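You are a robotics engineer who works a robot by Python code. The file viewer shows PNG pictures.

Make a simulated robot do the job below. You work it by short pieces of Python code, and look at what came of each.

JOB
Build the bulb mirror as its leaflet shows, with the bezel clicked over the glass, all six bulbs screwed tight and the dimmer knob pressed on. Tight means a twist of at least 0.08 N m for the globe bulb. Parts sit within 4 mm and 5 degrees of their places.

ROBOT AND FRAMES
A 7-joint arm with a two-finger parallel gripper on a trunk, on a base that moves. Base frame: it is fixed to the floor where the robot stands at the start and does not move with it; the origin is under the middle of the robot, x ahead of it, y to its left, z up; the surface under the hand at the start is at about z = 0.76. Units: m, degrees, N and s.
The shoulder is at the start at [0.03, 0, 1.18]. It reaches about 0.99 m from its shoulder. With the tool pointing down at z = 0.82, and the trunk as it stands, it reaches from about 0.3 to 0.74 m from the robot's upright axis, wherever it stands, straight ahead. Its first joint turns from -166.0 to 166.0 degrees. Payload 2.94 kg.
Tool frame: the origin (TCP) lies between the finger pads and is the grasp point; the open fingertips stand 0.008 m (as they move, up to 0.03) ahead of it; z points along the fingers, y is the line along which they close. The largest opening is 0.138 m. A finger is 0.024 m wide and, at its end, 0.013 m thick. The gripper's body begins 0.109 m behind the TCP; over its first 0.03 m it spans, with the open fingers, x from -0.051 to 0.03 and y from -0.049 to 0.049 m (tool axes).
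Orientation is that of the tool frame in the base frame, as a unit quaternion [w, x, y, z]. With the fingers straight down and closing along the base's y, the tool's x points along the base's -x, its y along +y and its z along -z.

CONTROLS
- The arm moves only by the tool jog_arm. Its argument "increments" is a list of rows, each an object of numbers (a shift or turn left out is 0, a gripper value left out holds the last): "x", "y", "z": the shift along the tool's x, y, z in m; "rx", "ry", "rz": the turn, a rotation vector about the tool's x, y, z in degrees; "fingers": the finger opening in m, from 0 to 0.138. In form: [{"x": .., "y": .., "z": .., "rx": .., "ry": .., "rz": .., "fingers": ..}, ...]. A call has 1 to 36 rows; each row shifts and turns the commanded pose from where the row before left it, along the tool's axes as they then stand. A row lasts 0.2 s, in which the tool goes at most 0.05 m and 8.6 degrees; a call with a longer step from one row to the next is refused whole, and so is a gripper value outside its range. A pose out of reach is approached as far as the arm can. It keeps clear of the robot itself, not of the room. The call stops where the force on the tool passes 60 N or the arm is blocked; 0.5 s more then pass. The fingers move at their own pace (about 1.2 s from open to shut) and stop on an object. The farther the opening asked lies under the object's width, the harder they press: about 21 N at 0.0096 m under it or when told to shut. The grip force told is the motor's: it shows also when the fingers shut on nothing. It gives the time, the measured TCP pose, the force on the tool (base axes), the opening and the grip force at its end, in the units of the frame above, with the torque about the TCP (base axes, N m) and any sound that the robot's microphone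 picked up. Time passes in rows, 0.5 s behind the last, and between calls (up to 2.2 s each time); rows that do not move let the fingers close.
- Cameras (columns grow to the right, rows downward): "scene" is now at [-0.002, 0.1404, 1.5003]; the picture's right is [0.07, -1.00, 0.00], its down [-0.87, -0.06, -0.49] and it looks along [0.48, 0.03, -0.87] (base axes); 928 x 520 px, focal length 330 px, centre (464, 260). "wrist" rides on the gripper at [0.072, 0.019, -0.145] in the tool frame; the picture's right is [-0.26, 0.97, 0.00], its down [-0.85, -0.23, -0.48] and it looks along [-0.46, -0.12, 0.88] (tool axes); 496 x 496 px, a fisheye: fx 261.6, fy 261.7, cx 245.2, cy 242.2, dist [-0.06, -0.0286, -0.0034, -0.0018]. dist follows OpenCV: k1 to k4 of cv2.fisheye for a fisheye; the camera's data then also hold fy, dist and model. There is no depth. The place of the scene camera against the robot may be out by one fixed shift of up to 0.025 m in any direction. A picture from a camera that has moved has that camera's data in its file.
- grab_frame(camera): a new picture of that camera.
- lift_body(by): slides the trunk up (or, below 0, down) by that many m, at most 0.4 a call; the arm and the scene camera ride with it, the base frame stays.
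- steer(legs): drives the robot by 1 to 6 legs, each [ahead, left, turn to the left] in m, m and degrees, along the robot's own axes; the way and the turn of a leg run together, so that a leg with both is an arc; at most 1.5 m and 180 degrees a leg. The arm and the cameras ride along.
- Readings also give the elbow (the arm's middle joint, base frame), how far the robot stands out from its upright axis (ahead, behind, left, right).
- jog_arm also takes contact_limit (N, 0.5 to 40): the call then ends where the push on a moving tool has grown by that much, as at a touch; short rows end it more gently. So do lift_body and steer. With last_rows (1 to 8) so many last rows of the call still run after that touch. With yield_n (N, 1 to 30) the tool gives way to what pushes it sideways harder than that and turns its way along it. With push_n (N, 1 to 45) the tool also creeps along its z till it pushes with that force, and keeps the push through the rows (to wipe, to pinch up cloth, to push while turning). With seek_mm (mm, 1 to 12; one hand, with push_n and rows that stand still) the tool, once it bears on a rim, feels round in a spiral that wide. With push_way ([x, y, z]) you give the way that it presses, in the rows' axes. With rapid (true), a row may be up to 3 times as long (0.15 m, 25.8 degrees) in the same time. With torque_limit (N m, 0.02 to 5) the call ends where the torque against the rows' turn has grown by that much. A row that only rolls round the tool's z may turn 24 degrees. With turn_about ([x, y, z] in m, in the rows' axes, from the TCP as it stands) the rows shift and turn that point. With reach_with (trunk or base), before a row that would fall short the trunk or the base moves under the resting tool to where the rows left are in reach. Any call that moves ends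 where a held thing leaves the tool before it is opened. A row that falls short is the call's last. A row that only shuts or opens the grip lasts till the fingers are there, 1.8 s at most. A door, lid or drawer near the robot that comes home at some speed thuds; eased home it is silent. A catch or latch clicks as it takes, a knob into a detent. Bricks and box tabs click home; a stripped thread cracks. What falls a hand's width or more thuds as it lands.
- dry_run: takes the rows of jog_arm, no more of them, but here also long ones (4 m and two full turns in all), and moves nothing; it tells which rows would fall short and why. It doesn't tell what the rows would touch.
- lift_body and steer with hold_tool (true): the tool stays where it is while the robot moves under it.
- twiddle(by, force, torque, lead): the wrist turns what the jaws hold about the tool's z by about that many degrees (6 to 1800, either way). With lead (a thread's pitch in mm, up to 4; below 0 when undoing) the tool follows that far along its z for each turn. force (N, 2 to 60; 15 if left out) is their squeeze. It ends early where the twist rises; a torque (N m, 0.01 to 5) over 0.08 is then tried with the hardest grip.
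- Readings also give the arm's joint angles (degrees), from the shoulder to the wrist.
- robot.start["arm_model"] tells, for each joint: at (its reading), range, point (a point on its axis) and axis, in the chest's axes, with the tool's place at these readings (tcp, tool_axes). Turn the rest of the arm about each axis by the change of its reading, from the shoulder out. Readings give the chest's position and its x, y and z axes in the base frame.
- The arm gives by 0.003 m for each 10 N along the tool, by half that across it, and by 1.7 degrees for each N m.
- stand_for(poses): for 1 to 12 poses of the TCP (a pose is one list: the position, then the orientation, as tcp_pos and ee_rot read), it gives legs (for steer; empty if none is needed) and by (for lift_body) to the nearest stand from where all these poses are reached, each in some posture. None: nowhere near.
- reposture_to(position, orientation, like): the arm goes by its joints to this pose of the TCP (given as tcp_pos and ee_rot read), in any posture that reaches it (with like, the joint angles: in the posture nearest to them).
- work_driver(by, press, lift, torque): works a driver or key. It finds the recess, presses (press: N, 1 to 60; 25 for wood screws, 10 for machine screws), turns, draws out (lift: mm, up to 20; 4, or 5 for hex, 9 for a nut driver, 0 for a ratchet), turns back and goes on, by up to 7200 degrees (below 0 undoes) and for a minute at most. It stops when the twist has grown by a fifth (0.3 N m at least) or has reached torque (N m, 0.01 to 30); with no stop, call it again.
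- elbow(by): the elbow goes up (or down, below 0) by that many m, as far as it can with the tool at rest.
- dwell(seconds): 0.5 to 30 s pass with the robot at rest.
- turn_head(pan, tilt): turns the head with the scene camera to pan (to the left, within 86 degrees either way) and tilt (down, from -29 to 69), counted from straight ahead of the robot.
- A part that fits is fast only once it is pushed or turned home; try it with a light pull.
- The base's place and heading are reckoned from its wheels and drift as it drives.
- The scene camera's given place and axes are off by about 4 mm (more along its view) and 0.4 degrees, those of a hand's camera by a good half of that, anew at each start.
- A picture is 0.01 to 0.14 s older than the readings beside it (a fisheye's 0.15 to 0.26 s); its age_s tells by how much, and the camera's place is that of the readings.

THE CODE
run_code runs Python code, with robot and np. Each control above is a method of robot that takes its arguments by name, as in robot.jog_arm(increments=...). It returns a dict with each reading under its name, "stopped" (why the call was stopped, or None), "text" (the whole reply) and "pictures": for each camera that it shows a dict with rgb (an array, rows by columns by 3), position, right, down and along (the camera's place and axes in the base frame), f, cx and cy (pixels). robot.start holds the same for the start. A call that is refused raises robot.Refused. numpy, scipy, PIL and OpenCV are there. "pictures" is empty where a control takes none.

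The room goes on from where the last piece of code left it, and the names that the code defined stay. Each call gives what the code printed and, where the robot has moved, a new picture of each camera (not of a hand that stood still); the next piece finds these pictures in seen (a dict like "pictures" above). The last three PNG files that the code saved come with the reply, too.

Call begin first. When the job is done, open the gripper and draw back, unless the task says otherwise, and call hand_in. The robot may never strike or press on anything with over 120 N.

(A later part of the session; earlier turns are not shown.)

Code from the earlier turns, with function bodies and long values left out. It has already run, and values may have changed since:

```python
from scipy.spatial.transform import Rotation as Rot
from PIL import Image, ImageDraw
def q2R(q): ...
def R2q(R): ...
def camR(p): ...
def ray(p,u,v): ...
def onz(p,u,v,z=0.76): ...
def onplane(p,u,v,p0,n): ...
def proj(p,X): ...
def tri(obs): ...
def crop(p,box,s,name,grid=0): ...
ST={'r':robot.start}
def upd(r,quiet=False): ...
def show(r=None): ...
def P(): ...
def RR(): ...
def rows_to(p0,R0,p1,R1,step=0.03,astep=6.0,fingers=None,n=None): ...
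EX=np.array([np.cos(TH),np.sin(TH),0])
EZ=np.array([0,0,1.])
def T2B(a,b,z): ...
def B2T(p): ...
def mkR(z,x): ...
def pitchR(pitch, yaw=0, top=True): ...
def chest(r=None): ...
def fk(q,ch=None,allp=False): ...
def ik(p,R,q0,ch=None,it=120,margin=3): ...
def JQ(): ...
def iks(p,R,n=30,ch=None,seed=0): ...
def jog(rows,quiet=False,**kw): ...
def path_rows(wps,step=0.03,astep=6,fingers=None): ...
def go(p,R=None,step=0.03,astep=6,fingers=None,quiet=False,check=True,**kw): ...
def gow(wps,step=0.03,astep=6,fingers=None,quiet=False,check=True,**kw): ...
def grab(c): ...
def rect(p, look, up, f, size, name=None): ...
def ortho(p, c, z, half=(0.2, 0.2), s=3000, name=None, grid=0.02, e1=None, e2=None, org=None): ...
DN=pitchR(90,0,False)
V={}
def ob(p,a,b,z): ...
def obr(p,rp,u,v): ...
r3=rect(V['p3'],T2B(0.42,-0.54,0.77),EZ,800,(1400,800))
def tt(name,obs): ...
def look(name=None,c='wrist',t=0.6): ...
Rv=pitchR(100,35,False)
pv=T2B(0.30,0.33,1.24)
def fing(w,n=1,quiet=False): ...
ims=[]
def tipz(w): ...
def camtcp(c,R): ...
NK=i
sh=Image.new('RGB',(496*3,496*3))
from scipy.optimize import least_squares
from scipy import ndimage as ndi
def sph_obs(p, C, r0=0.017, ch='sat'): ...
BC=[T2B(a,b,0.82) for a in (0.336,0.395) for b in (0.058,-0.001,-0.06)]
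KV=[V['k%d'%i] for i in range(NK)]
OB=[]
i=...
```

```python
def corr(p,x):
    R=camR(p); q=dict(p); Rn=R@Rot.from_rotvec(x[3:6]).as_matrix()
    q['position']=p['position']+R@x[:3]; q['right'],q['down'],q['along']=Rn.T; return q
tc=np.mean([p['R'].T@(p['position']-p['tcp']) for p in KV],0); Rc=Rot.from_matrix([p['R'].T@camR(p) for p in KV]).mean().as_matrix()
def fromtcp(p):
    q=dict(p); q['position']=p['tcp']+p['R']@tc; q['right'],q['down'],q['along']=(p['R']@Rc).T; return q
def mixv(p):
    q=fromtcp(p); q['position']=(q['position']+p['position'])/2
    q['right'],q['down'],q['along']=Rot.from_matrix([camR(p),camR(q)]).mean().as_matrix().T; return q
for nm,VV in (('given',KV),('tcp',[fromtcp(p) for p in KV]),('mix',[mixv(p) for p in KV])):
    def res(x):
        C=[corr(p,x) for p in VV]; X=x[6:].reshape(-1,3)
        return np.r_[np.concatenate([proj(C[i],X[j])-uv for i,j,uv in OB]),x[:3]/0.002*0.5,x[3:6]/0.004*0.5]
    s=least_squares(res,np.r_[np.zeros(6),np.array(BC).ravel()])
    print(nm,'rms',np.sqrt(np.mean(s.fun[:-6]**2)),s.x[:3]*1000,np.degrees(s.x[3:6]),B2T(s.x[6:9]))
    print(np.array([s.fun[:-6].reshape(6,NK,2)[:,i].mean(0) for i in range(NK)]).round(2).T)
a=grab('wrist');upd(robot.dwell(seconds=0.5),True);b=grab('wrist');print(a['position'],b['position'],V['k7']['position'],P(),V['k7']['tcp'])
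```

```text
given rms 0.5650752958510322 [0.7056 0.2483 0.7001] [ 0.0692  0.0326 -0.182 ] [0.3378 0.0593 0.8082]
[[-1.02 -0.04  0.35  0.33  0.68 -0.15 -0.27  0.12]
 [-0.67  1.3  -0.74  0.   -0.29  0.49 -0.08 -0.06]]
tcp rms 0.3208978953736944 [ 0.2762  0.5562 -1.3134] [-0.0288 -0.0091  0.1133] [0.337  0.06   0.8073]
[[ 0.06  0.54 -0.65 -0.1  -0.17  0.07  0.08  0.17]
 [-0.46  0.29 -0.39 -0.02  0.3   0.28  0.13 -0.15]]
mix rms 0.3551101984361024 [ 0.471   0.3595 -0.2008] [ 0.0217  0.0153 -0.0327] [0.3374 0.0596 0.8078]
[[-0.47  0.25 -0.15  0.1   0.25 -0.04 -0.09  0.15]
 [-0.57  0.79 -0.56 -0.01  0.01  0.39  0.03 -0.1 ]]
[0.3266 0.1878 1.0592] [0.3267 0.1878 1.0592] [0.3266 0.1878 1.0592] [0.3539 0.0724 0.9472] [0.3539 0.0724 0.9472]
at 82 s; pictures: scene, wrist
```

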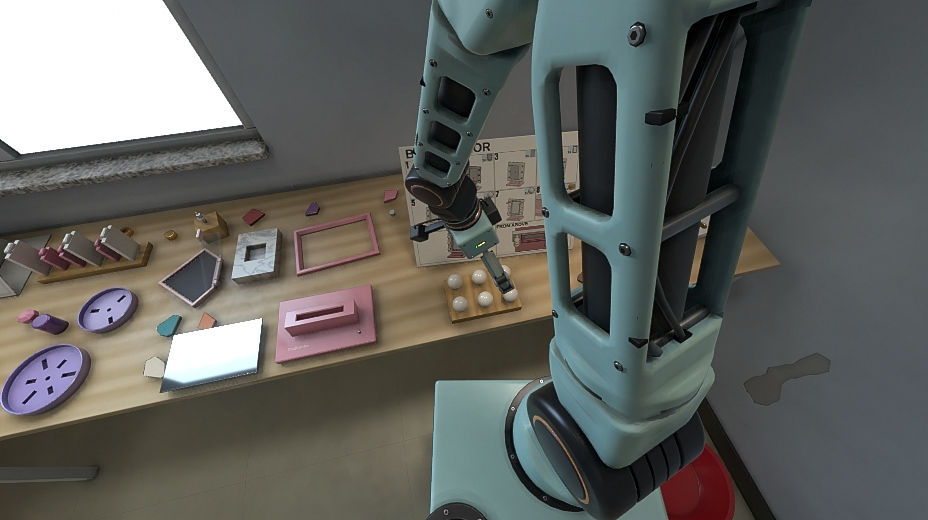

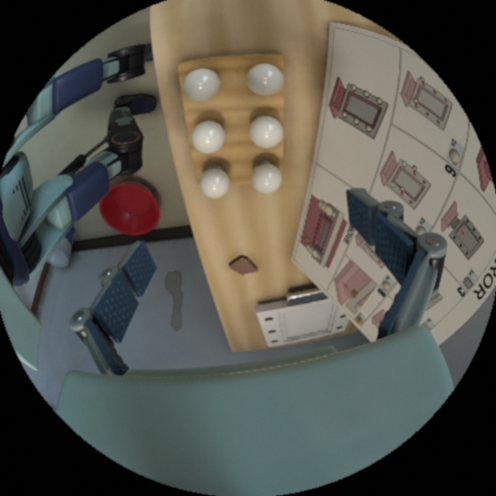

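```python
VV=[fromtcp(p) for p in KV]
def res(x):
    C=[corr(p,x) for p in VV]; X=x[6:].reshape(-1,3)
    return np.r_[np.concatenate([proj(C[i],X[j])-uv for i,j,uv in OB]),x[:3]/0.0015*0.7,x[3:6]/0.003*0.7]
s=least_squares(res,np.r_[np.zeros(6),np.array(BC).ravel()]); XC=s.x[:6].copy(); BC=s.x[6:].reshape(-1,3).copy(); print(XC,[B2T(b) for b in BC])
def fixcam(p): return corr(fromtcp(p),XC)
def look(name=None,c='wrist',t=0.6):
    upd(robot.dwell(seconds=t),True); p=dict(grab(c)); p['tcp']=P(); p['R']=RR(); p['w']=ST['r']['grip_width']
    if c=='wrist': p=fixcam(p)
    if name: V[name]=p
    return p
for k in ('c2','g1','g2'): V[k]=fixcam(V[k])
gow([(T2B(0.40,-0.05,1.0),pitchR(88,-20,False)),(T2B(0.42,-0.3,1.0),pitchR(80,0,False)),(T2B(0.42,-0.52,0.97),pitchR(55,-10,False))],astep=8)
print(ST['r']['elbow'])
d=robot.dry_run(increments=path_rows([(T2B(0.38,-0.56,0.84),pitchR(5,-10,False))])); print(d['text'])
```

```text
[ 0.0003  0.0003 -0.0008 -0.0003  0.0001  0.001 ] [array([0.337 , 0.0599, 0.807 ]), array([ 0.3355, -0.0009,  0.8069]), array([ 0.334 , -0.0618,  0.807 ]), array([0.3978, 0.0584, 0.8075]), array([ 0.3963, -0.0022,  0.8075]), array([ 0.395 , -0.0631,  0.8069])]
t 87.3 pos [0.5259, -0.4105, 0.9722] q [0.301, -0.027, 0.953, 0.007] F [0.3, 0.4, -0.2] T [-0.02, -0.02, -0.02] w 0.138 gf 0.1 J [75.5, 48.7, 35.7, 92.5, 7.4, 24.7, -64.1]  
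    joints allow a turn about the tool's z of: [280.0, -160.0]
   T [ 0.4201 -0.5183  0.9722] err mm [-0.3  1.7  2.2] [-0.16 -0.06  0.19]
[0.1227, -0.2737, 1.3966]
every row is in reach
at 87 s; pictures: scene, wrist
```

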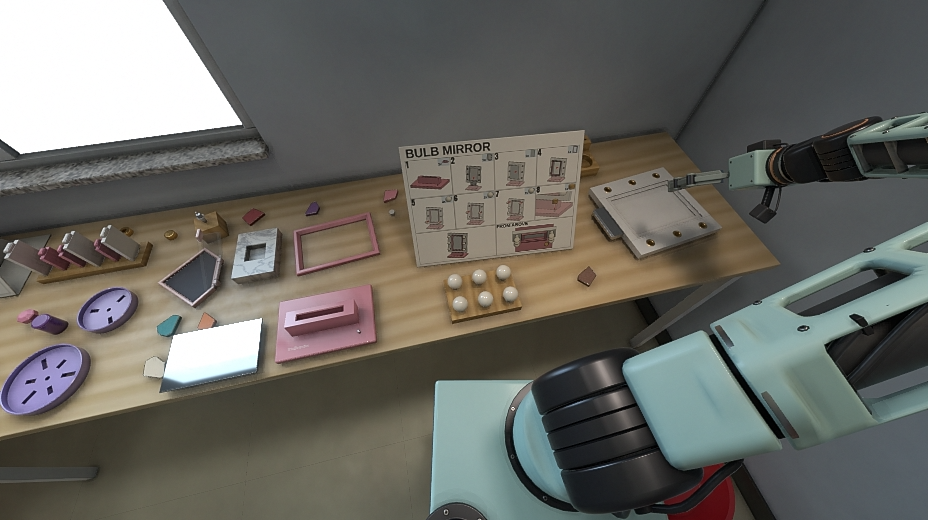

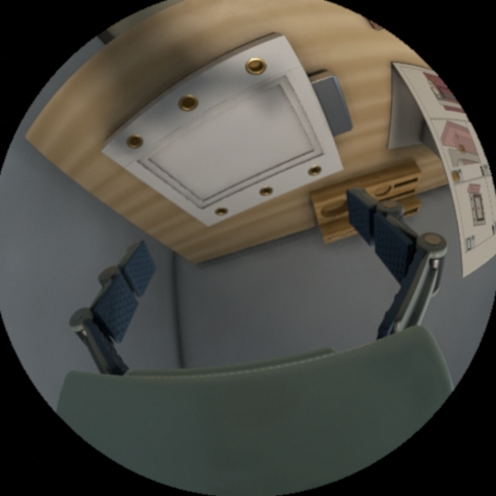

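```python
look('p4')
upd(robot.turn_head(pan=-86,tilt=45),True); a=look('right','scene'); Image.fromarray(a['rgb']).save('a.png')
X,e=tri([(V['k7'],130,207),(V['k4'],101,217),(V['k5'],255,301),(V['k0'],80,62),(V['k2'],398,57)]); print('bucket',B2T(X),e)
X,e=tri([(V['k7'],60,255),(V['k4'],22,222),(V['k5'],198,352)]); print('mop',B2T(X),e)
upd(robot.turn_head(pan=86,tilt=45),True); a=look('left','scene'); Image.fromarray(a['rgb']).save('b.png')
upd(robot.turn_head(pan=-35,tilt=55),True)
```

```text
bucket [-0.1018 -0.523   0.2228] [[1.4, 1.8], [0.7, -1.9], [0.7, -1.8], [-0.4, -1.8], [0.4, -0.1]]
mop [-0.0401 -0.2261  0.7394] [[5.1, 2.1], [5.6, -6.8], [-6.7, 8.6]]
at 96 s; pictures: scene, wrist, a.png, b.png
```

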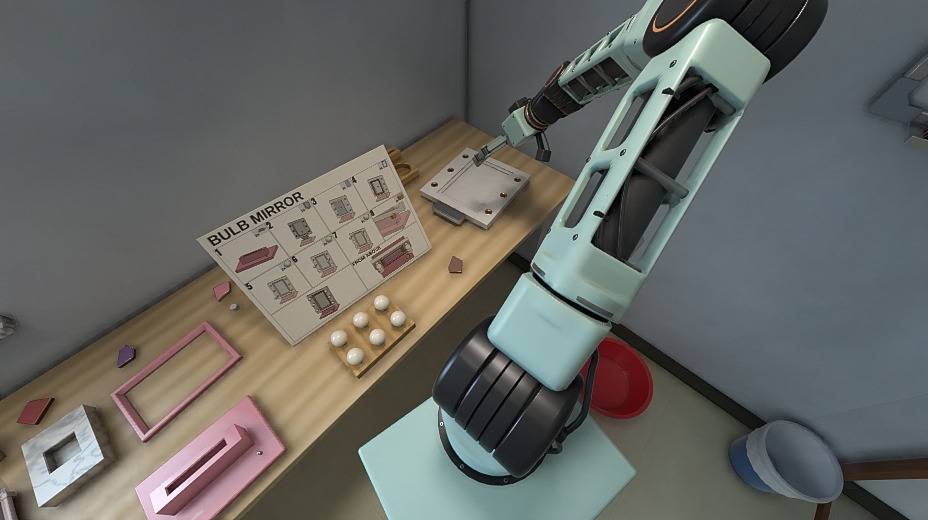

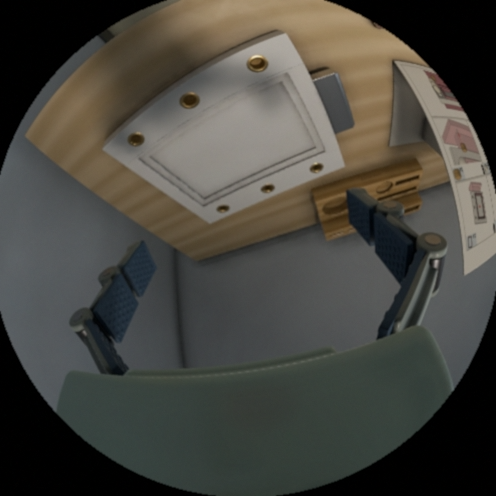

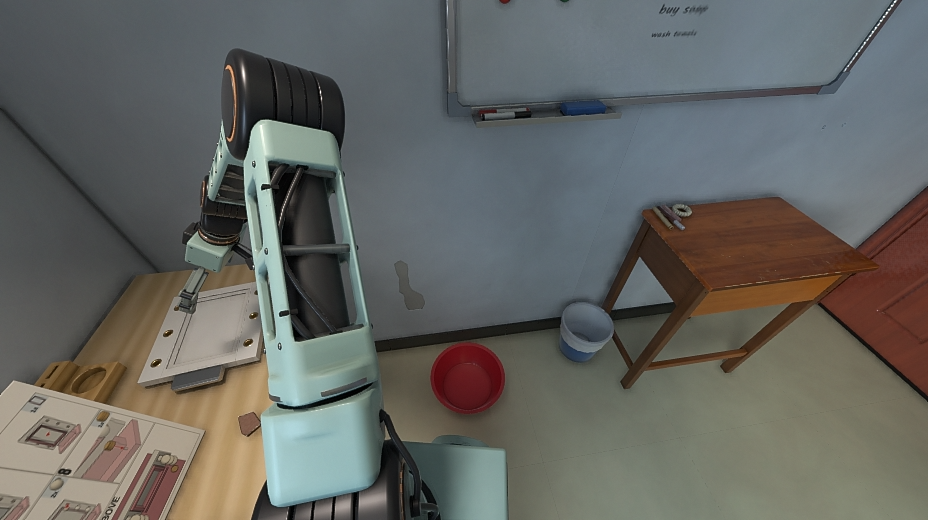

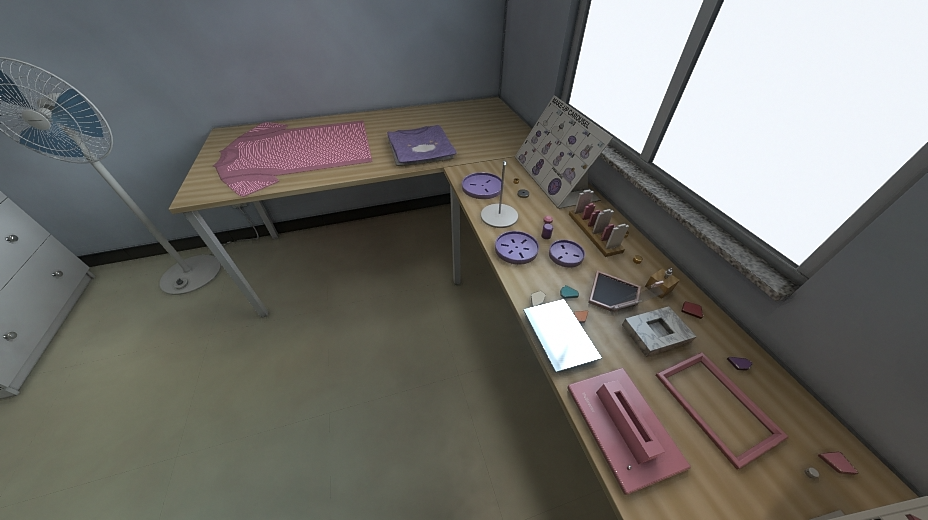

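```python
show()
gow([(T2B(0.38,-0.55,0.92),pitchR(20,-10,False)),(T2B(0.375,-0.56,0.84),pitchR(5,-10,False))]); p=look('p5'); print(B2T(p['position']),ST['r']['elbow'])
r5=rect(p,T2B(0.40,-0.55,0.77),EZ,800,(1500,600),'a.png')
```

```text
t 96.5 pos [0.5264, -0.4119, 0.9718] q [0.302, -0.025, 0.953, 0.006] F [0.1, -0.7, 0.7] T [0.0, -0.02, -0.03] w 0.138 gf 0.1 J [75.6, 48.6, 35.7, 92.8, 7.4, 24.3, -64.2]  
t 98.7 pos [0.4914, -0.4596, 0.8405] q [0.674, -0.021, 0.738, 0.018] F [-0.3, -0.2, 0.2] T [0.02, 0.03, 0.01] w 0.138 gf 0.0 J [110.9, 117.0, 72.6, 75.9, 2.1, 32.8, -123.0]  
    joints allow a turn about the tool's z of: [330.0, -50.0]
   T [ 0.3754 -0.5584  0.8405] err mm [0.  1.7 0.5] [-0.11  0.19  0.17]
[ 0.2297 -0.5143  0.7822] [-0.0515, -0.305, 1.007]
at 99 s; pictures: scene, wrist, a.png
```

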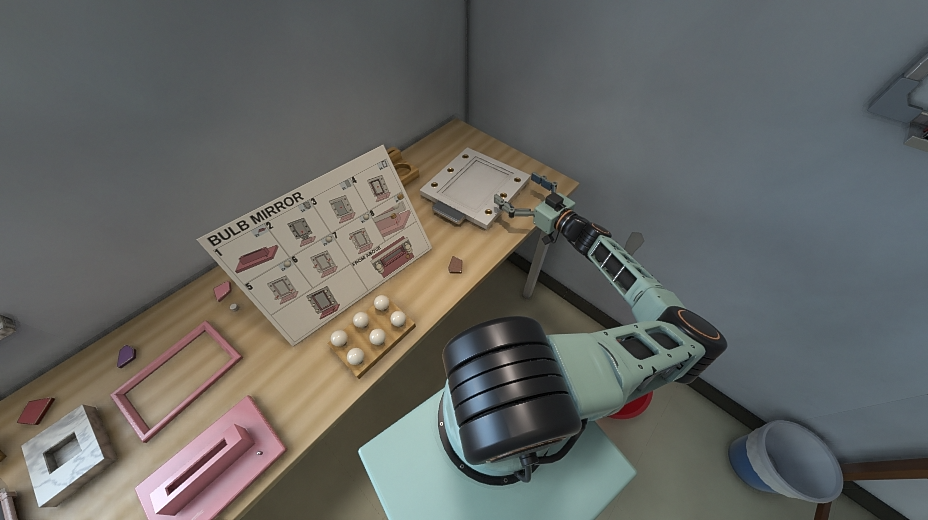

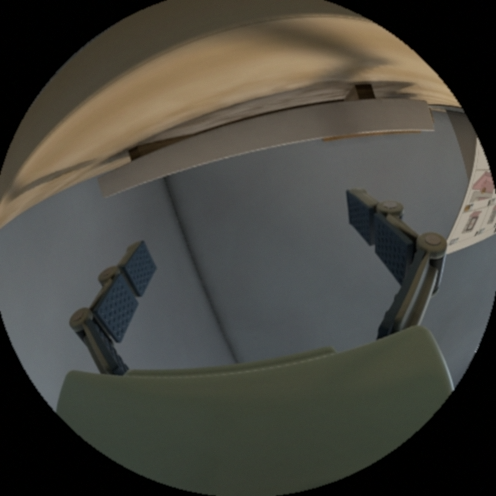

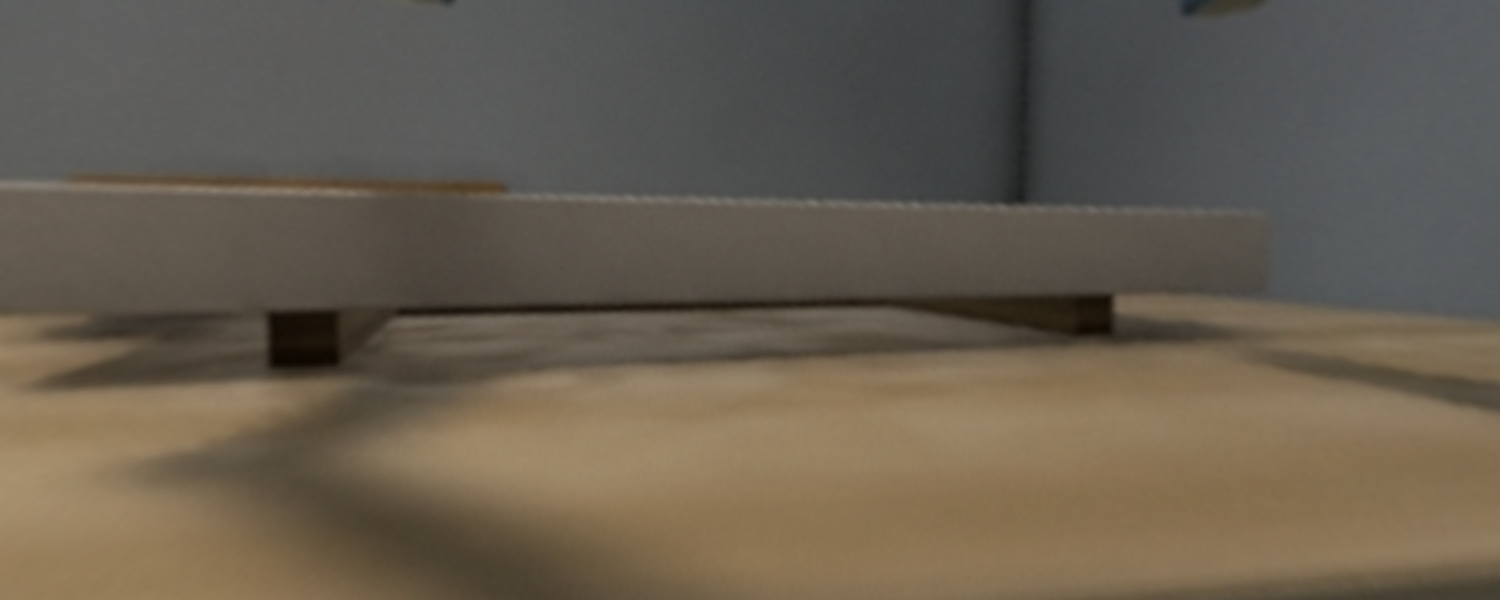

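```python
pl=T2B(.3715,-.428,.79); n=np.cross(T2B(.029,-.265,0),EZ); n/=np.linalg.norm(n)
for uv in ((303,190),(303,310),(1268,213),(1268,292)): print(uv,B2T(onplane(r5,*uv,pl,n)))
for uv in ((268,367),(340,367),(1078,336),(1113,335)):
    print(uv,[B2T(onplane(r5,*uv,pl+EX*d,n)) for d in (0.01,0.02)])
tt('batten near',[obr(V['p5'],r5,304,367),obr(V['p3'],r3,432,497)])
tt('batten far',[obr(V['p5'],r5,1096,336),obr(V['p3'],r3,1018,416)])
gow([(T2B(0.38,-0.54,0.92),pitchR(30,-10,False)),(T2B(0.45,-0.50,0.92),pitchR(75,-30,False)),(T2B(0.50,-0.50,0.90),pitchR(88,-84,False))],astep=8); p=look('p6')
ortho(p,(0.51,-0.52),0.792,(0.16,0.19),3400,'a.png')
go(T2B(0.49,-0.41,0.88),pitchR(90,-84,False)); p=look('p7')
ortho(p,(0.50,-0.47),0.792,(0.14,0.16),4000,'b.png')
```

```text
(303, 190) [ 0.376  -0.4691  0.7911]
(303, 310) [ 0.3759 -0.4684  0.7711]
(1268, 213) [ 0.3993 -0.6817  0.7899]
(1268, 292) [ 0.3994 -0.6829  0.7701]
(268, 367) [array([ 0.3849, -0.4595,  0.7604]), array([ 0.3946, -0.4561,  0.7591])]
(340, 367) [array([ 0.3862, -0.4709,  0.7599]), array([ 0.3959, -0.4682,  0.7585])]
(1078, 336) [array([ 0.4039, -0.6329,  0.7597]), array([ 0.4147, -0.6403,  0.7583])]
(1113, 335) [array([ 0.4051, -0.6435,  0.7596]), array([ 0.416 , -0.6515,  0.7582])]
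batten near [ 0.3923 -0.4635  0.7593] [[-0.5, 0.2], [0.4, -0.2]]
batten far [ 0.4162 -0.6457  0.758 ] [[0.8, -0.4], [-0.7, 0.2]]
t 103.3 pos [0.5988, -0.375, 0.9] q [0.016, 0.582, 0.813, -0.01] F [-0.5, 0.1, -0.7] T [-0.01, 0.01, -0.02] w 0.138 gf 0.1 J [23.6, 67.9, -22.9, 49.4, 22.0, 64.3, 29.2]  
    joints allow a turn about the tool's z of: [150.0, -220.0]
   T [ 0.4991 -0.5001  0.9   ] err mm [-0.9 -0.3  0. ] [-0.11 -0.18 -0.19]
t 105.0 pos [0.5698, -0.2884, 0.8825] q [0.001, 0.581, 0.814, 0.001] F [0.6, 0.0, 0.1] T [-0.04, 0.04, -0.01] w 0.138 gf 0.1 J [16.0, 58.3, -21.2, 72.9, 23.0, 52.7, 29.1]  
    joints allow a turn about the tool's z of: [160.0, -240.0]
   T [ 0.4903 -0.4092  0.8825] err mm [0.1 0.9 2.5] [ 0.03 -0.16 -0.04]
at 106 s; pictures: scene, wrist, a.png, b.png
```

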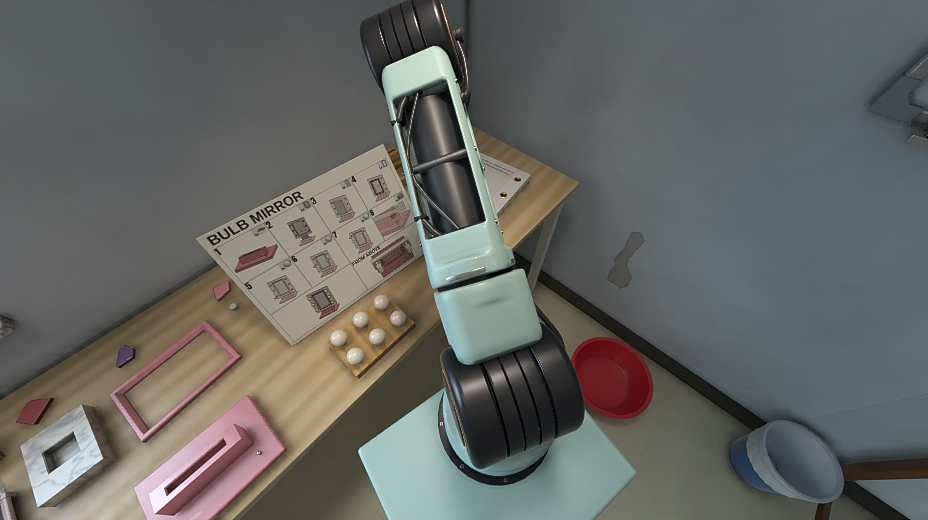

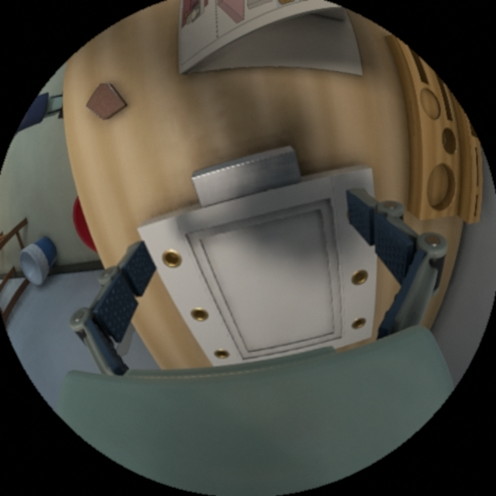

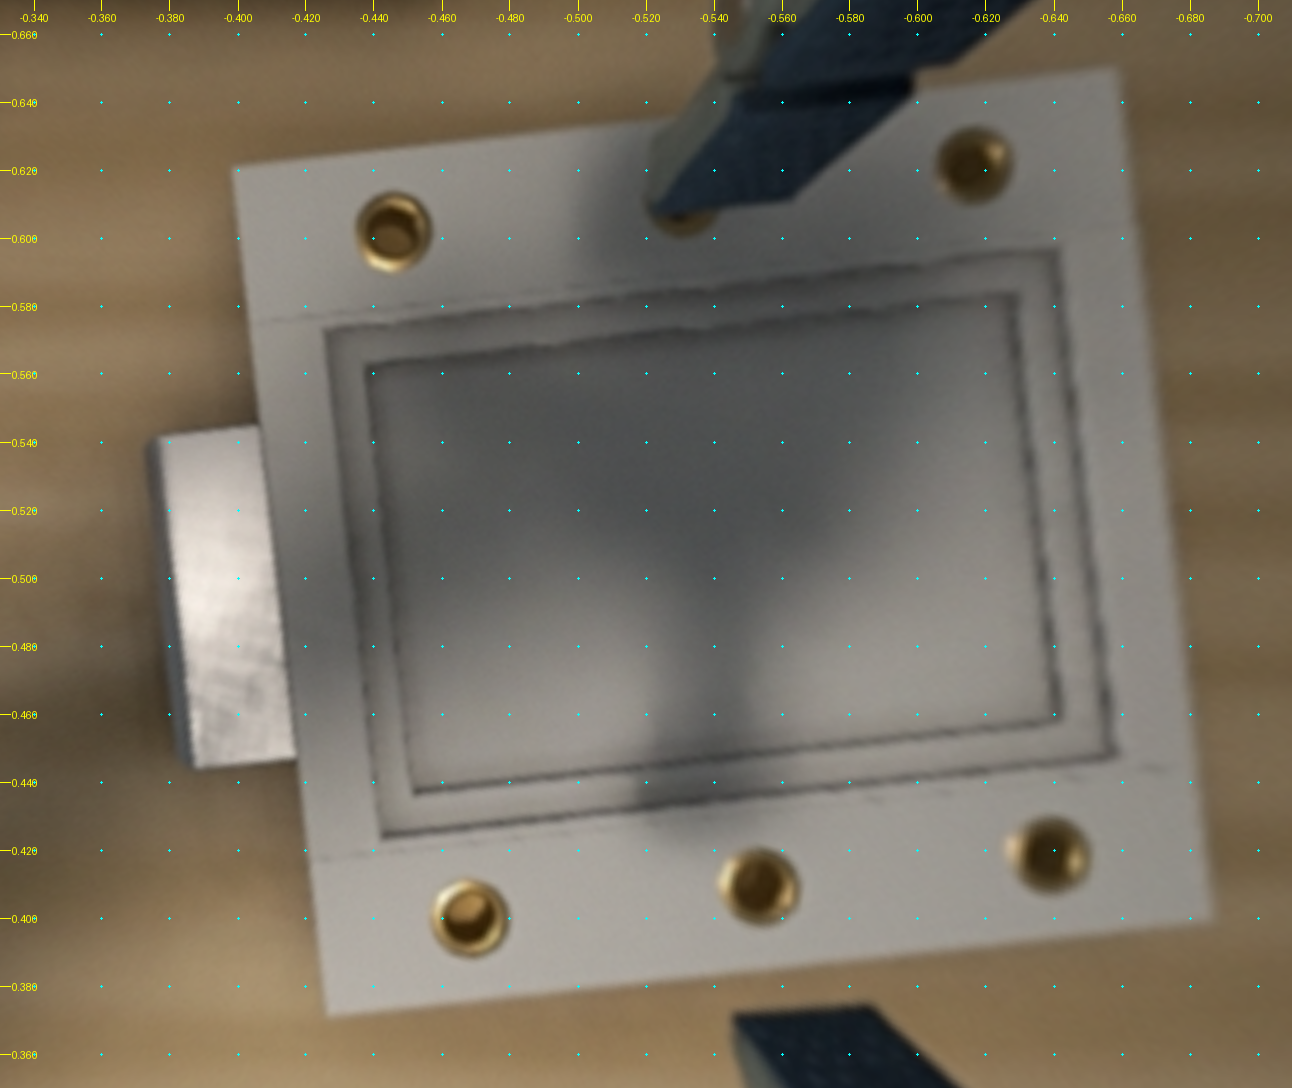

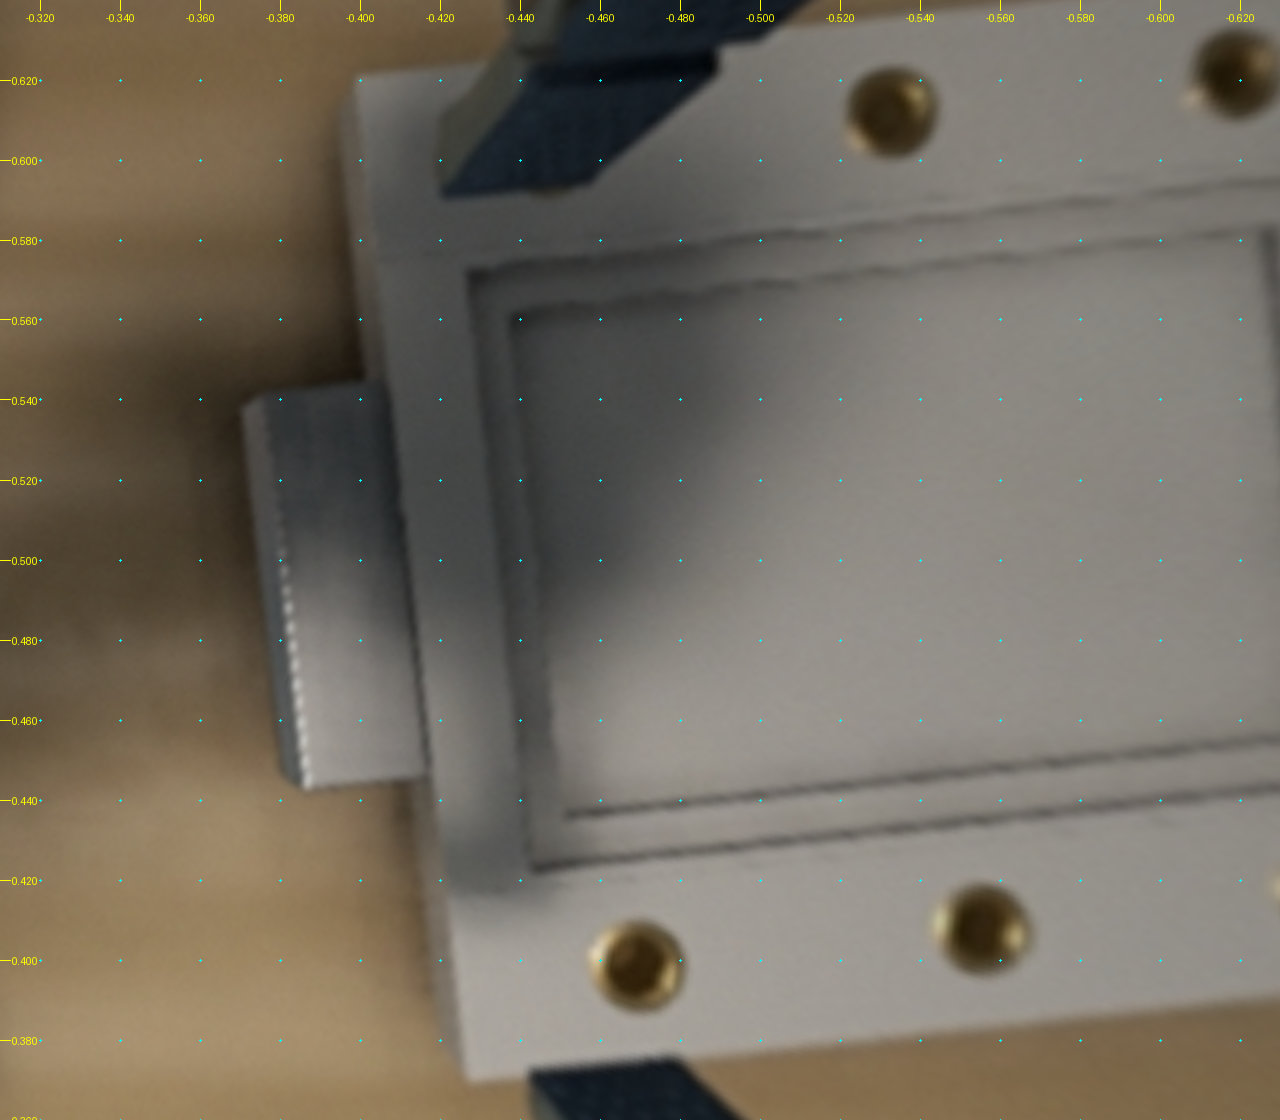

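```python
def Fm(t=0.8):
    r=upd(robot.dwell(seconds=t),True); return np.array(r.get('mean force',r['force']),float)
def touch(d,dist,lim=3,step=0.002,quiet=False,**kw):
    d=np.array(d,float); d/=np.linalg.norm(d)
    rows=rows_to(P(),RR(),P()+d*dist,RR(),step); r=jog(rows,True,contact_limit=lim,**kw)
    f=Fm(0.6)
    if not quiet: print('touch',r['stopped'],'T',B2T(P()),'F',B2T(f),'w',ST['r']['grip_width'])
    return r
# panel frame on the table: u to the top of the panel, v across
pc=T2B(0.5105,-0.543,0.792); pu=T2B(0.110,-0.994,0); pu/=np.linalg.norm(pu); pv_=np.cross(EZ,pu)
Rp=mkR(-EZ,-pu)
fing(0.0,1,True)
tz=tipz(0)
go(pc-pu*0.05+EZ*(tz+0.008),Rp); print(robot.dwell(seconds=0.6)['text'])
touch(-EZ,0.022,2.5,0.001); print('recess floor',P()[2]-tz)
go(P()+EZ*0.02,Rp,quiet=True)
go(pc-pu*0.043-pv_*0.10+EZ*(tz+0.010),Rp,quiet=True)
touch(-EZ,0.018,2.5,0.001); print('face',P()[2]-tz)
go(P()+EZ*0.03,Rp,quiet=True)
go(T2B(0.335,-0.42,0.83),Rp,quiet=True);go(T2B(0.335,-0.42,0.768+tz),Rp,quiet=True)
touch(-EZ,0.018,2.5,0.001); print('table',P()[2]-tz)
go(P()+EZ*0.08,Rp)
```

```text
t 108.6 pos [0.6027, -0.368, 0.8244] q [-0.001, 0.581, 0.814, 0.002] F [-0.3, -0.1, 0.8] T [-0.01, 0.04, 0.01] w 0.0001 gf 16.9 J [25.4, 76.9, -20.5, 43.2, 22.8, 62.8, 29.8]  
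    joints allow a turn about the tool's z of: [150.0, -220.0]
   T [ 0.5045 -0.4941  0.8244] err mm [-0.3 -0.9 -1.2] [ 0.25 -0.04 -0.35]
time: 109.2
tcp_pos: [0.6028, -0.3679, 0.8245]
ee_rot: [0.0, 0.581, 0.814, 0.002]
force: [0.1, -1.1, 0.2]
mean force: [0.05, -0.03, -0.43]
ft_torque: [-0.01, 0.01, 0.02]
grip_width: 0.0001
grasp_force: 17.1
joint angles: [25.4, 76.8, -20.5, 43.4, 22.8, 62.6, 29.7]
elbow: [0.3509, -0.165, 1.23]
trunk travel left (down, up): [-0.4, 0.054]
robot x, y, heading: [0.001, -0.0005, 0.2]
stands out: [0.657, 0.283, 0.283, 0.421]
chest position: [-0.0003, -0.0001, 1.1778]
chest axes: [[1.0, 0.0, 0.0], [0.0, 1.0, 0.0], [0.0, 0.0, 1.0]]
head pan, tilt: [-35.0, 55.1]
touch stopped in row 16: the force on the tool changed by as much as was asked; the commanded pose now lies on the row's line, as far along as the tool got T [ 0.5052 -0.4941  0.8098] F [0.341  0.0547 0.32  ] w 0.0001
recess floor 0.7841785113467825
touch stopped in row 13: the force on the tool changed by as much as was asked; the commanded pose now lies on the row's line, as far along as the tool got T [ 0.4058 -0.5117  0.818 ] F [-0.1754  0.3073  0.06  ] w 0.0001
face 0.7923785113467825
touch stopped in row 11: the force on the tool changed by as much as was asked; the commanded pose now lies on the row's line, as far along as the tool got T [ 0.3345 -0.4201  0.7869] F [ 0.0157  0.0682 -0.01  ] w 0.0001
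table 0.7612785113467826
t 126.2 pos [0.42, -0.3339, 0.8657] q [-0.002, 0.58, 0.814, -0.001] F [-0.7, 0.1, 0.1] T [-0.04, -0.01, -0.02] w 0.0001 gf 16.4 J [26.5, 47.7, -18.7, 98.5, 22.6, 37.6, 13.4]  
    joints allow a turn about the tool's z of: [190.0, -250.0]
   T [ 0.3341 -0.4198  0.8657] err mm [-0.4  0.2 -1.2] [ 0.04  0.25 -0.26]
at 126 s; pictures: scene, wrist
```

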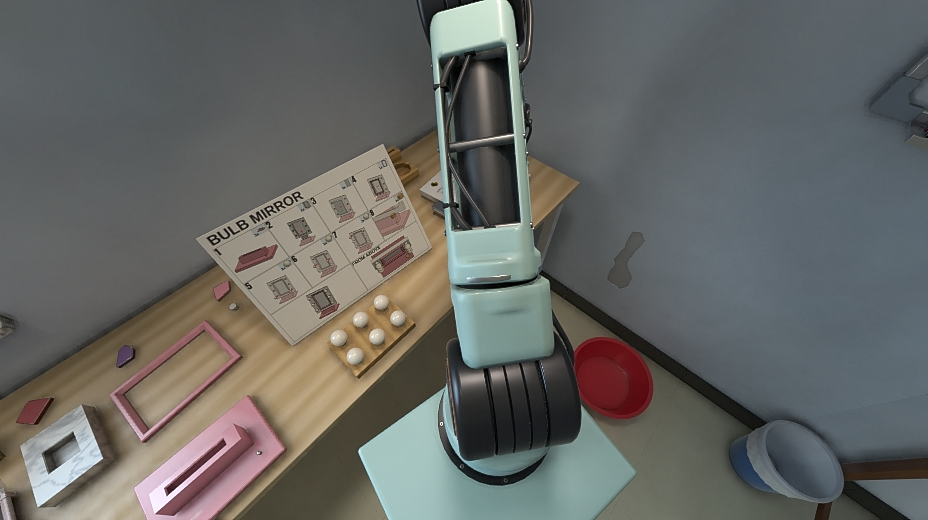

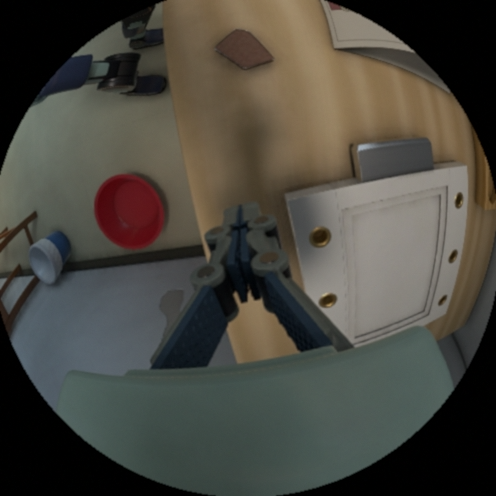

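```python
def Rz(d): return Rot.from_euler('z',d,degrees=True).as_matrix()
def Rax(ax,d): ax=np.array(ax,float); return Rot.from_rotvec(ax/np.linalg.norm(ax)*np.radians(d)).as_matrix()
tilt=15
Rg=mkR(-EZ*np.cos(np.radians(tilt))-pu*np.sin(np.radians(tilt)),-pu)
tip=pc-pu*(0.131+0.021); tip[2]=0.7765
pg=tip-Rg[:,2]*tipz(0.10)
cend=T2B(0.353,-0.545,0.792)
def dragpose(s,lift=0.004):
    c=pc+(cend-pc)*s; Q=Rz(-96.3*s); return c+Q@(pg-pc)+EZ*lift,Q@Rg
upd(robot.lift_body(by=-0.0) if False else ST['r'],True)
q=JQ()
for dz in (0,-0.08):
  ch=(chest()[0]+[0,0,dz],chest()[1]);q=JQ()
  for s in (0,.25,.5,.75,1):
    q,e=ik(*dragpose(s),q,ch); print(dz,s,B2T(dragpose(s)[0]),q.round(0),round(e,4))
fing(0.125,1,True)
go(pg+EZ*0.07,Rg); p=look('t1')
ortho(p,(0.495,-0.41),0.7885,(0.09,0.07),6000,'a.png',0.01)
```

```text
0 0 [ 0.4944 -0.3979  0.803 ] [ 25.  75. -14.  51.  25.  68.  28.] 0.0
0 0.25 [ 0.5156 -0.4045  0.803 ] [ 25.  75. -16.  52.  32.  64.  48.] 0.0001
0 0.5 [ 0.5291 -0.4352  0.803 ] [ 26.  76. -18.  51.  38.  61.  67.] 0.0
0 0.75 [ 0.5256 -0.4849  0.803 ] [ 28.  77. -22.  48.  43.  58.  86.] 0.0001
0 1 [ 0.499 -0.545  0.803] [ 30.  79. -26.  46.  47.  54. 106.] 0.0001
-0.08 0 [ 0.4944 -0.3979  0.803 ] [ 24.  67. -15.  55.  24.  73.  29.] 0.0001
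-0.08 0.25 [ 0.5156 -0.4045  0.803 ] [ 24.  66. -18.  56.  31.  69.  48.] 0.0
-0.08 0.5 [ 0.5291 -0.4352  0.803 ] [ 25.  67. -20.  55.  38.  66.  68.] 0.0
-0.08 0.75 [ 0.5256 -0.4849  0.803 ] [ 26.  69. -24.  53.  42.  62.  87.] 0.0001
-0.08 1 [ 0.499 -0.545  0.803] [ 29.  71. -29.  51.  46.  59. 106.] 0.0002
t 129.5 pos [0.5713, -0.277, 0.8691] q [-0.105, 0.571, 0.81, 0.076] F [-0.5, 0.0, -0.7] T [0.01, -0.01, 0.02] w 0.1251 gf 0.0 J [24.7, 67.8, -14.5, 54.6, 24.0, 72.1, 28.5]  
    joints allow a turn about the tool's z of: [150.0, -220.0]
   T [ 0.4943 -0.3984  0.8691] err mm [ 0.  -0.5  0.1] [-0.03 -0.21  0.3 ]
at 130 s; pictures: scene, wrist, a.png
```

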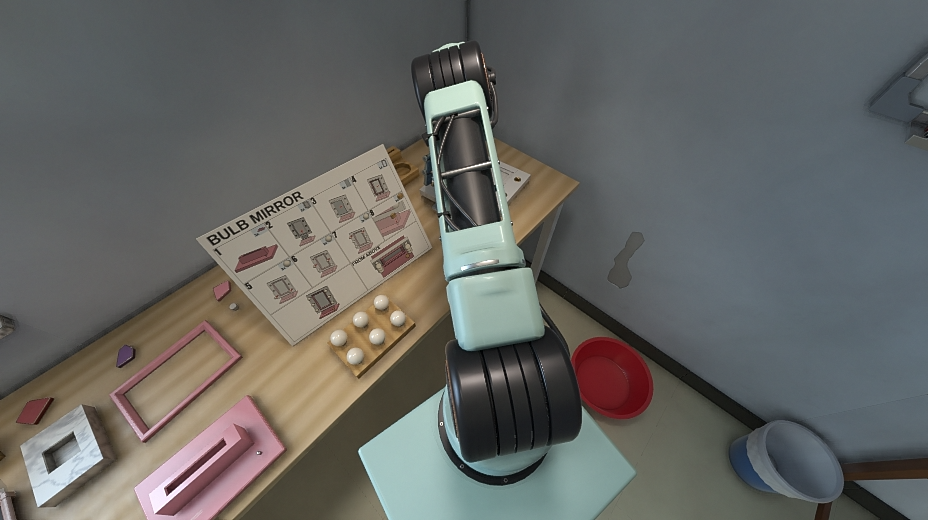

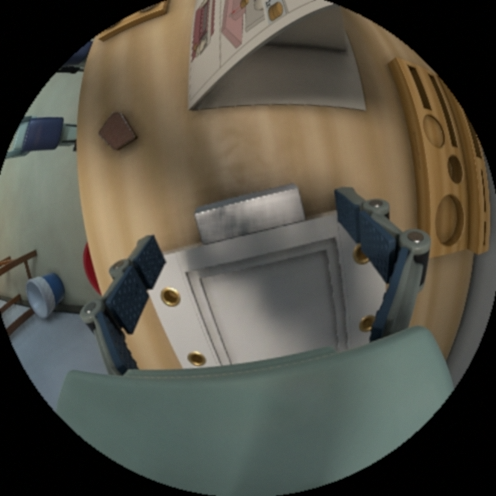

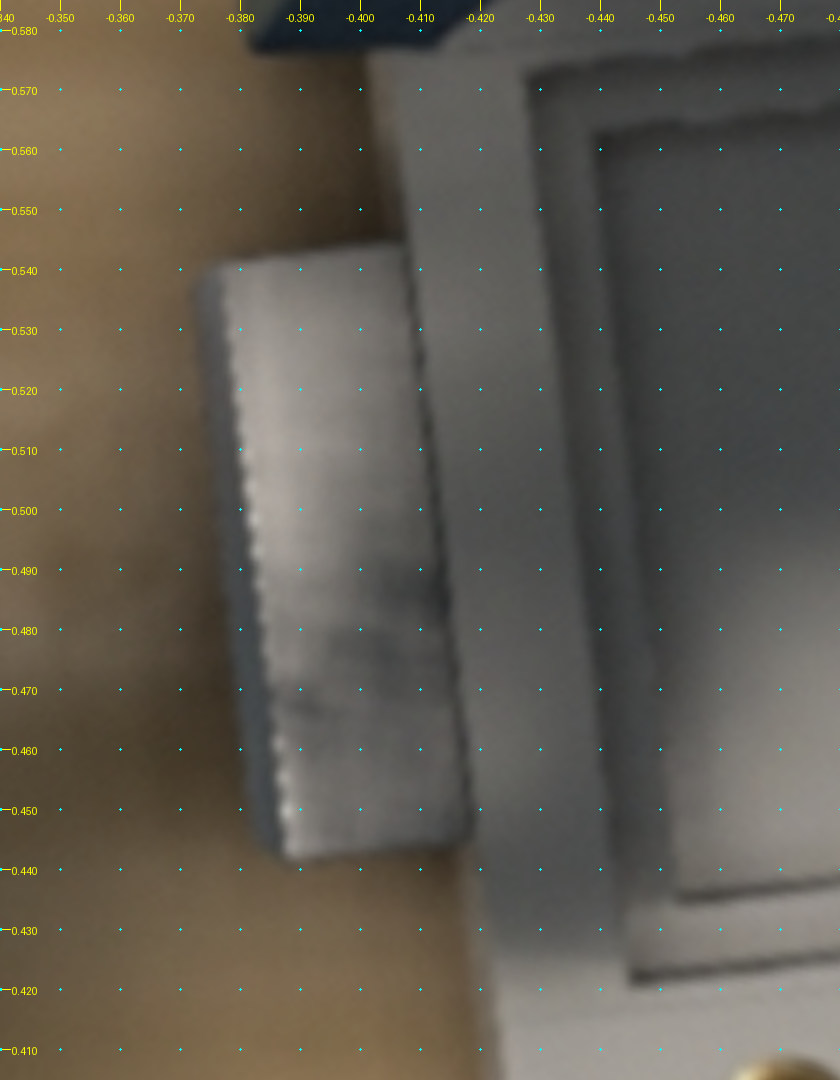

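```python
def FT(n=4):
    F=[];T=[]
    for i in range(n):
        r=upd(robot.dwell(seconds=0.5),True); F.append(r['mean force']);T.append(r['ft_torque'])
    return np.mean(F,0),np.mean(T,0)
F0,T0=FT(); print(F0,T0)
pg=pg-EX*0.0007
fing(0.118,1,True)
go(pg+EZ*0.03,Rg,quiet=True); go(pg,Rg,step=0.005,contact_limit=4)
fing(0.104,1); fing(0.0,3)
F,T=FT(); print('gripped',B2T(F-F0),B2T(T-T0))
jog(rows_to(P(),RR(),P()+EZ*0.005,RR(),0.002))
F,T=FT(); print('lifted',B2T(F-F0),B2T(T-T0))
```

```text
[-0.0925  0.025  -0.18  ] [-0.    -0.005  0.01 ]
t 135.7 pos [0.5711, -0.2753, 0.7995] q [-0.105, 0.572, 0.81, 0.076] F [0.4, 0.2, 0.0] T [0.03, 0.02, 0.03] w 0.1183 gf 0.0 J [25.4, 75.1, -13.4, 51.8, 24.6, 67.4, 27.9]  
    joints allow a turn about the tool's z of: [150.0, -220.0]
   T [ 0.4945 -0.3967  0.7995] err mm [0.5 1.4 0.5] [-0.04 -0.2   0.21]
t 136.5 pos [0.5711, -0.2752, 0.7994] q [-0.105, 0.572, 0.81, 0.071] F [0.5, 0.4, 0.3] T [-0.03, -0.03, 0.04] w 0.1043 gf 0.0 J [25.1, 75.1, -13.7, 51.8, 24.4, 67.4, 28.2]  
    mean force: [0.33, 0.03, 0.1] | joints allow a turn about the tool's z of: [150.0, -220.0]
t 137.9 pos [0.5711, -0.2758, 0.7994] q [-0.106, 0.572, 0.81, 0.075] F [-0.2, 1.2, 2.4] T [-0.23, -0.01, 0.0] w 0.1001 gf 20.9 J [25.4, 75.3, -13.5, 51.3, 24.5, 67.8, 28.0]  
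    mean force: [-0.28, 0.47, 0.45] | joints allow a turn about the tool's z of: [150.0, -220.0]
gripped [0.2798 0.1227 0.5725] [-0.1645 -0.2237 -0.01  ]
t 140.8 pos [0.5715, -0.2763, 0.8043] q [-0.11, 0.572, 0.81, 0.077] F [-1.3, 0.8, -2.7] T [0.22, 0.15, 0.02] w 0.1001 gf 21.0 J [25.6, 75.3, -13.4, 50.8, 24.6, 68.9, 28.2]  
    joints allow a turn about the tool's z of: [150.0, -220.0]
lifted [-0.0039 -0.0504 -2.855 ] [ 0.231   0.0339 -0.0075]
at 143 s; pictures: scene, wrist
```

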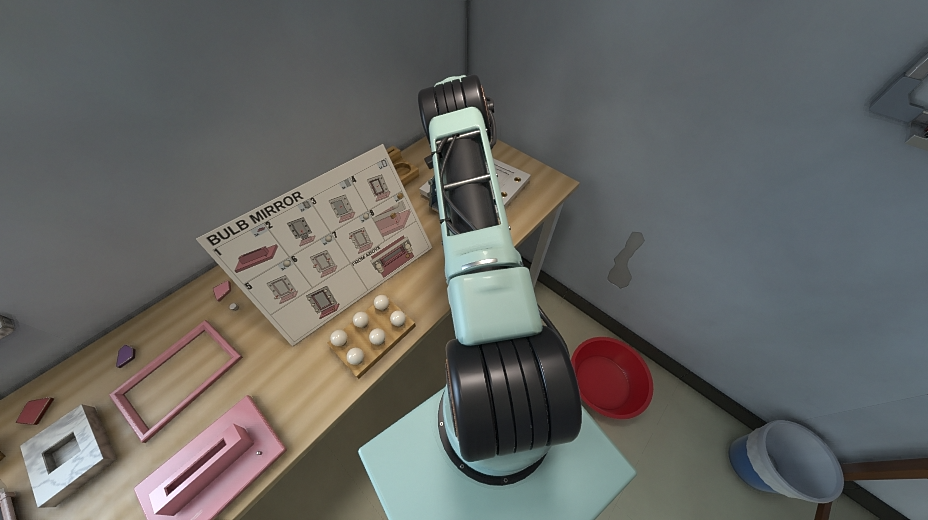

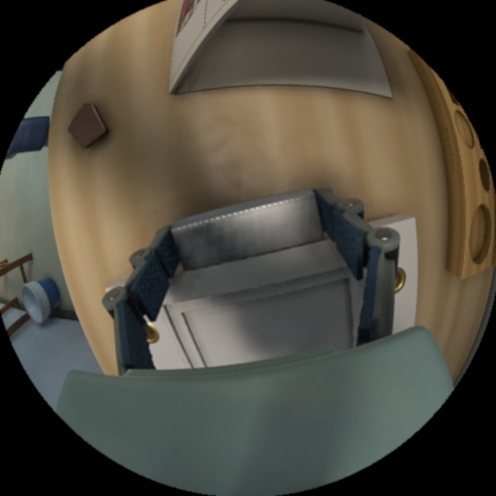

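```python
def drag(s0,s1,n=4):
    return gow([dragpose(s,0.005) for s in np.linspace(s0,s1,n+1)[1:]],step=0.004,astep=1.5,contact_limit=12)
drag(0,0.25); F,T=FT(2); print(B2T(F-F0),B2T(T-T0))
p=look('t2'); ortho(p,(0.48,-0.52),0.785,(0.2,0.22),2600,'a.png')
```

```text
t 147.3 pos [0.5916, -0.2772, 0.8039] q [-0.086, 0.729, 0.673, 0.096] F [0.4, -0.3, -3.2] T [0.05, 0.04, 0.15] w 0.1001 gf 20.7 J [25.2, 73.8, -15.0, 54.2, 31.4, 63.1, 47.2]  
    joints allow a turn about the tool's z of: [130.0, -250.0]
   T [ 0.5141 -0.4032  0.8039] err mm [-1.1  0.8 -0.1] [-0.22 -0.2   0.16]
[ 0.7595 -0.0111 -1.93  ] [0.0236 0.0356 0.095 ]
at 149 s; pictures: scene, wrist, a.png
```

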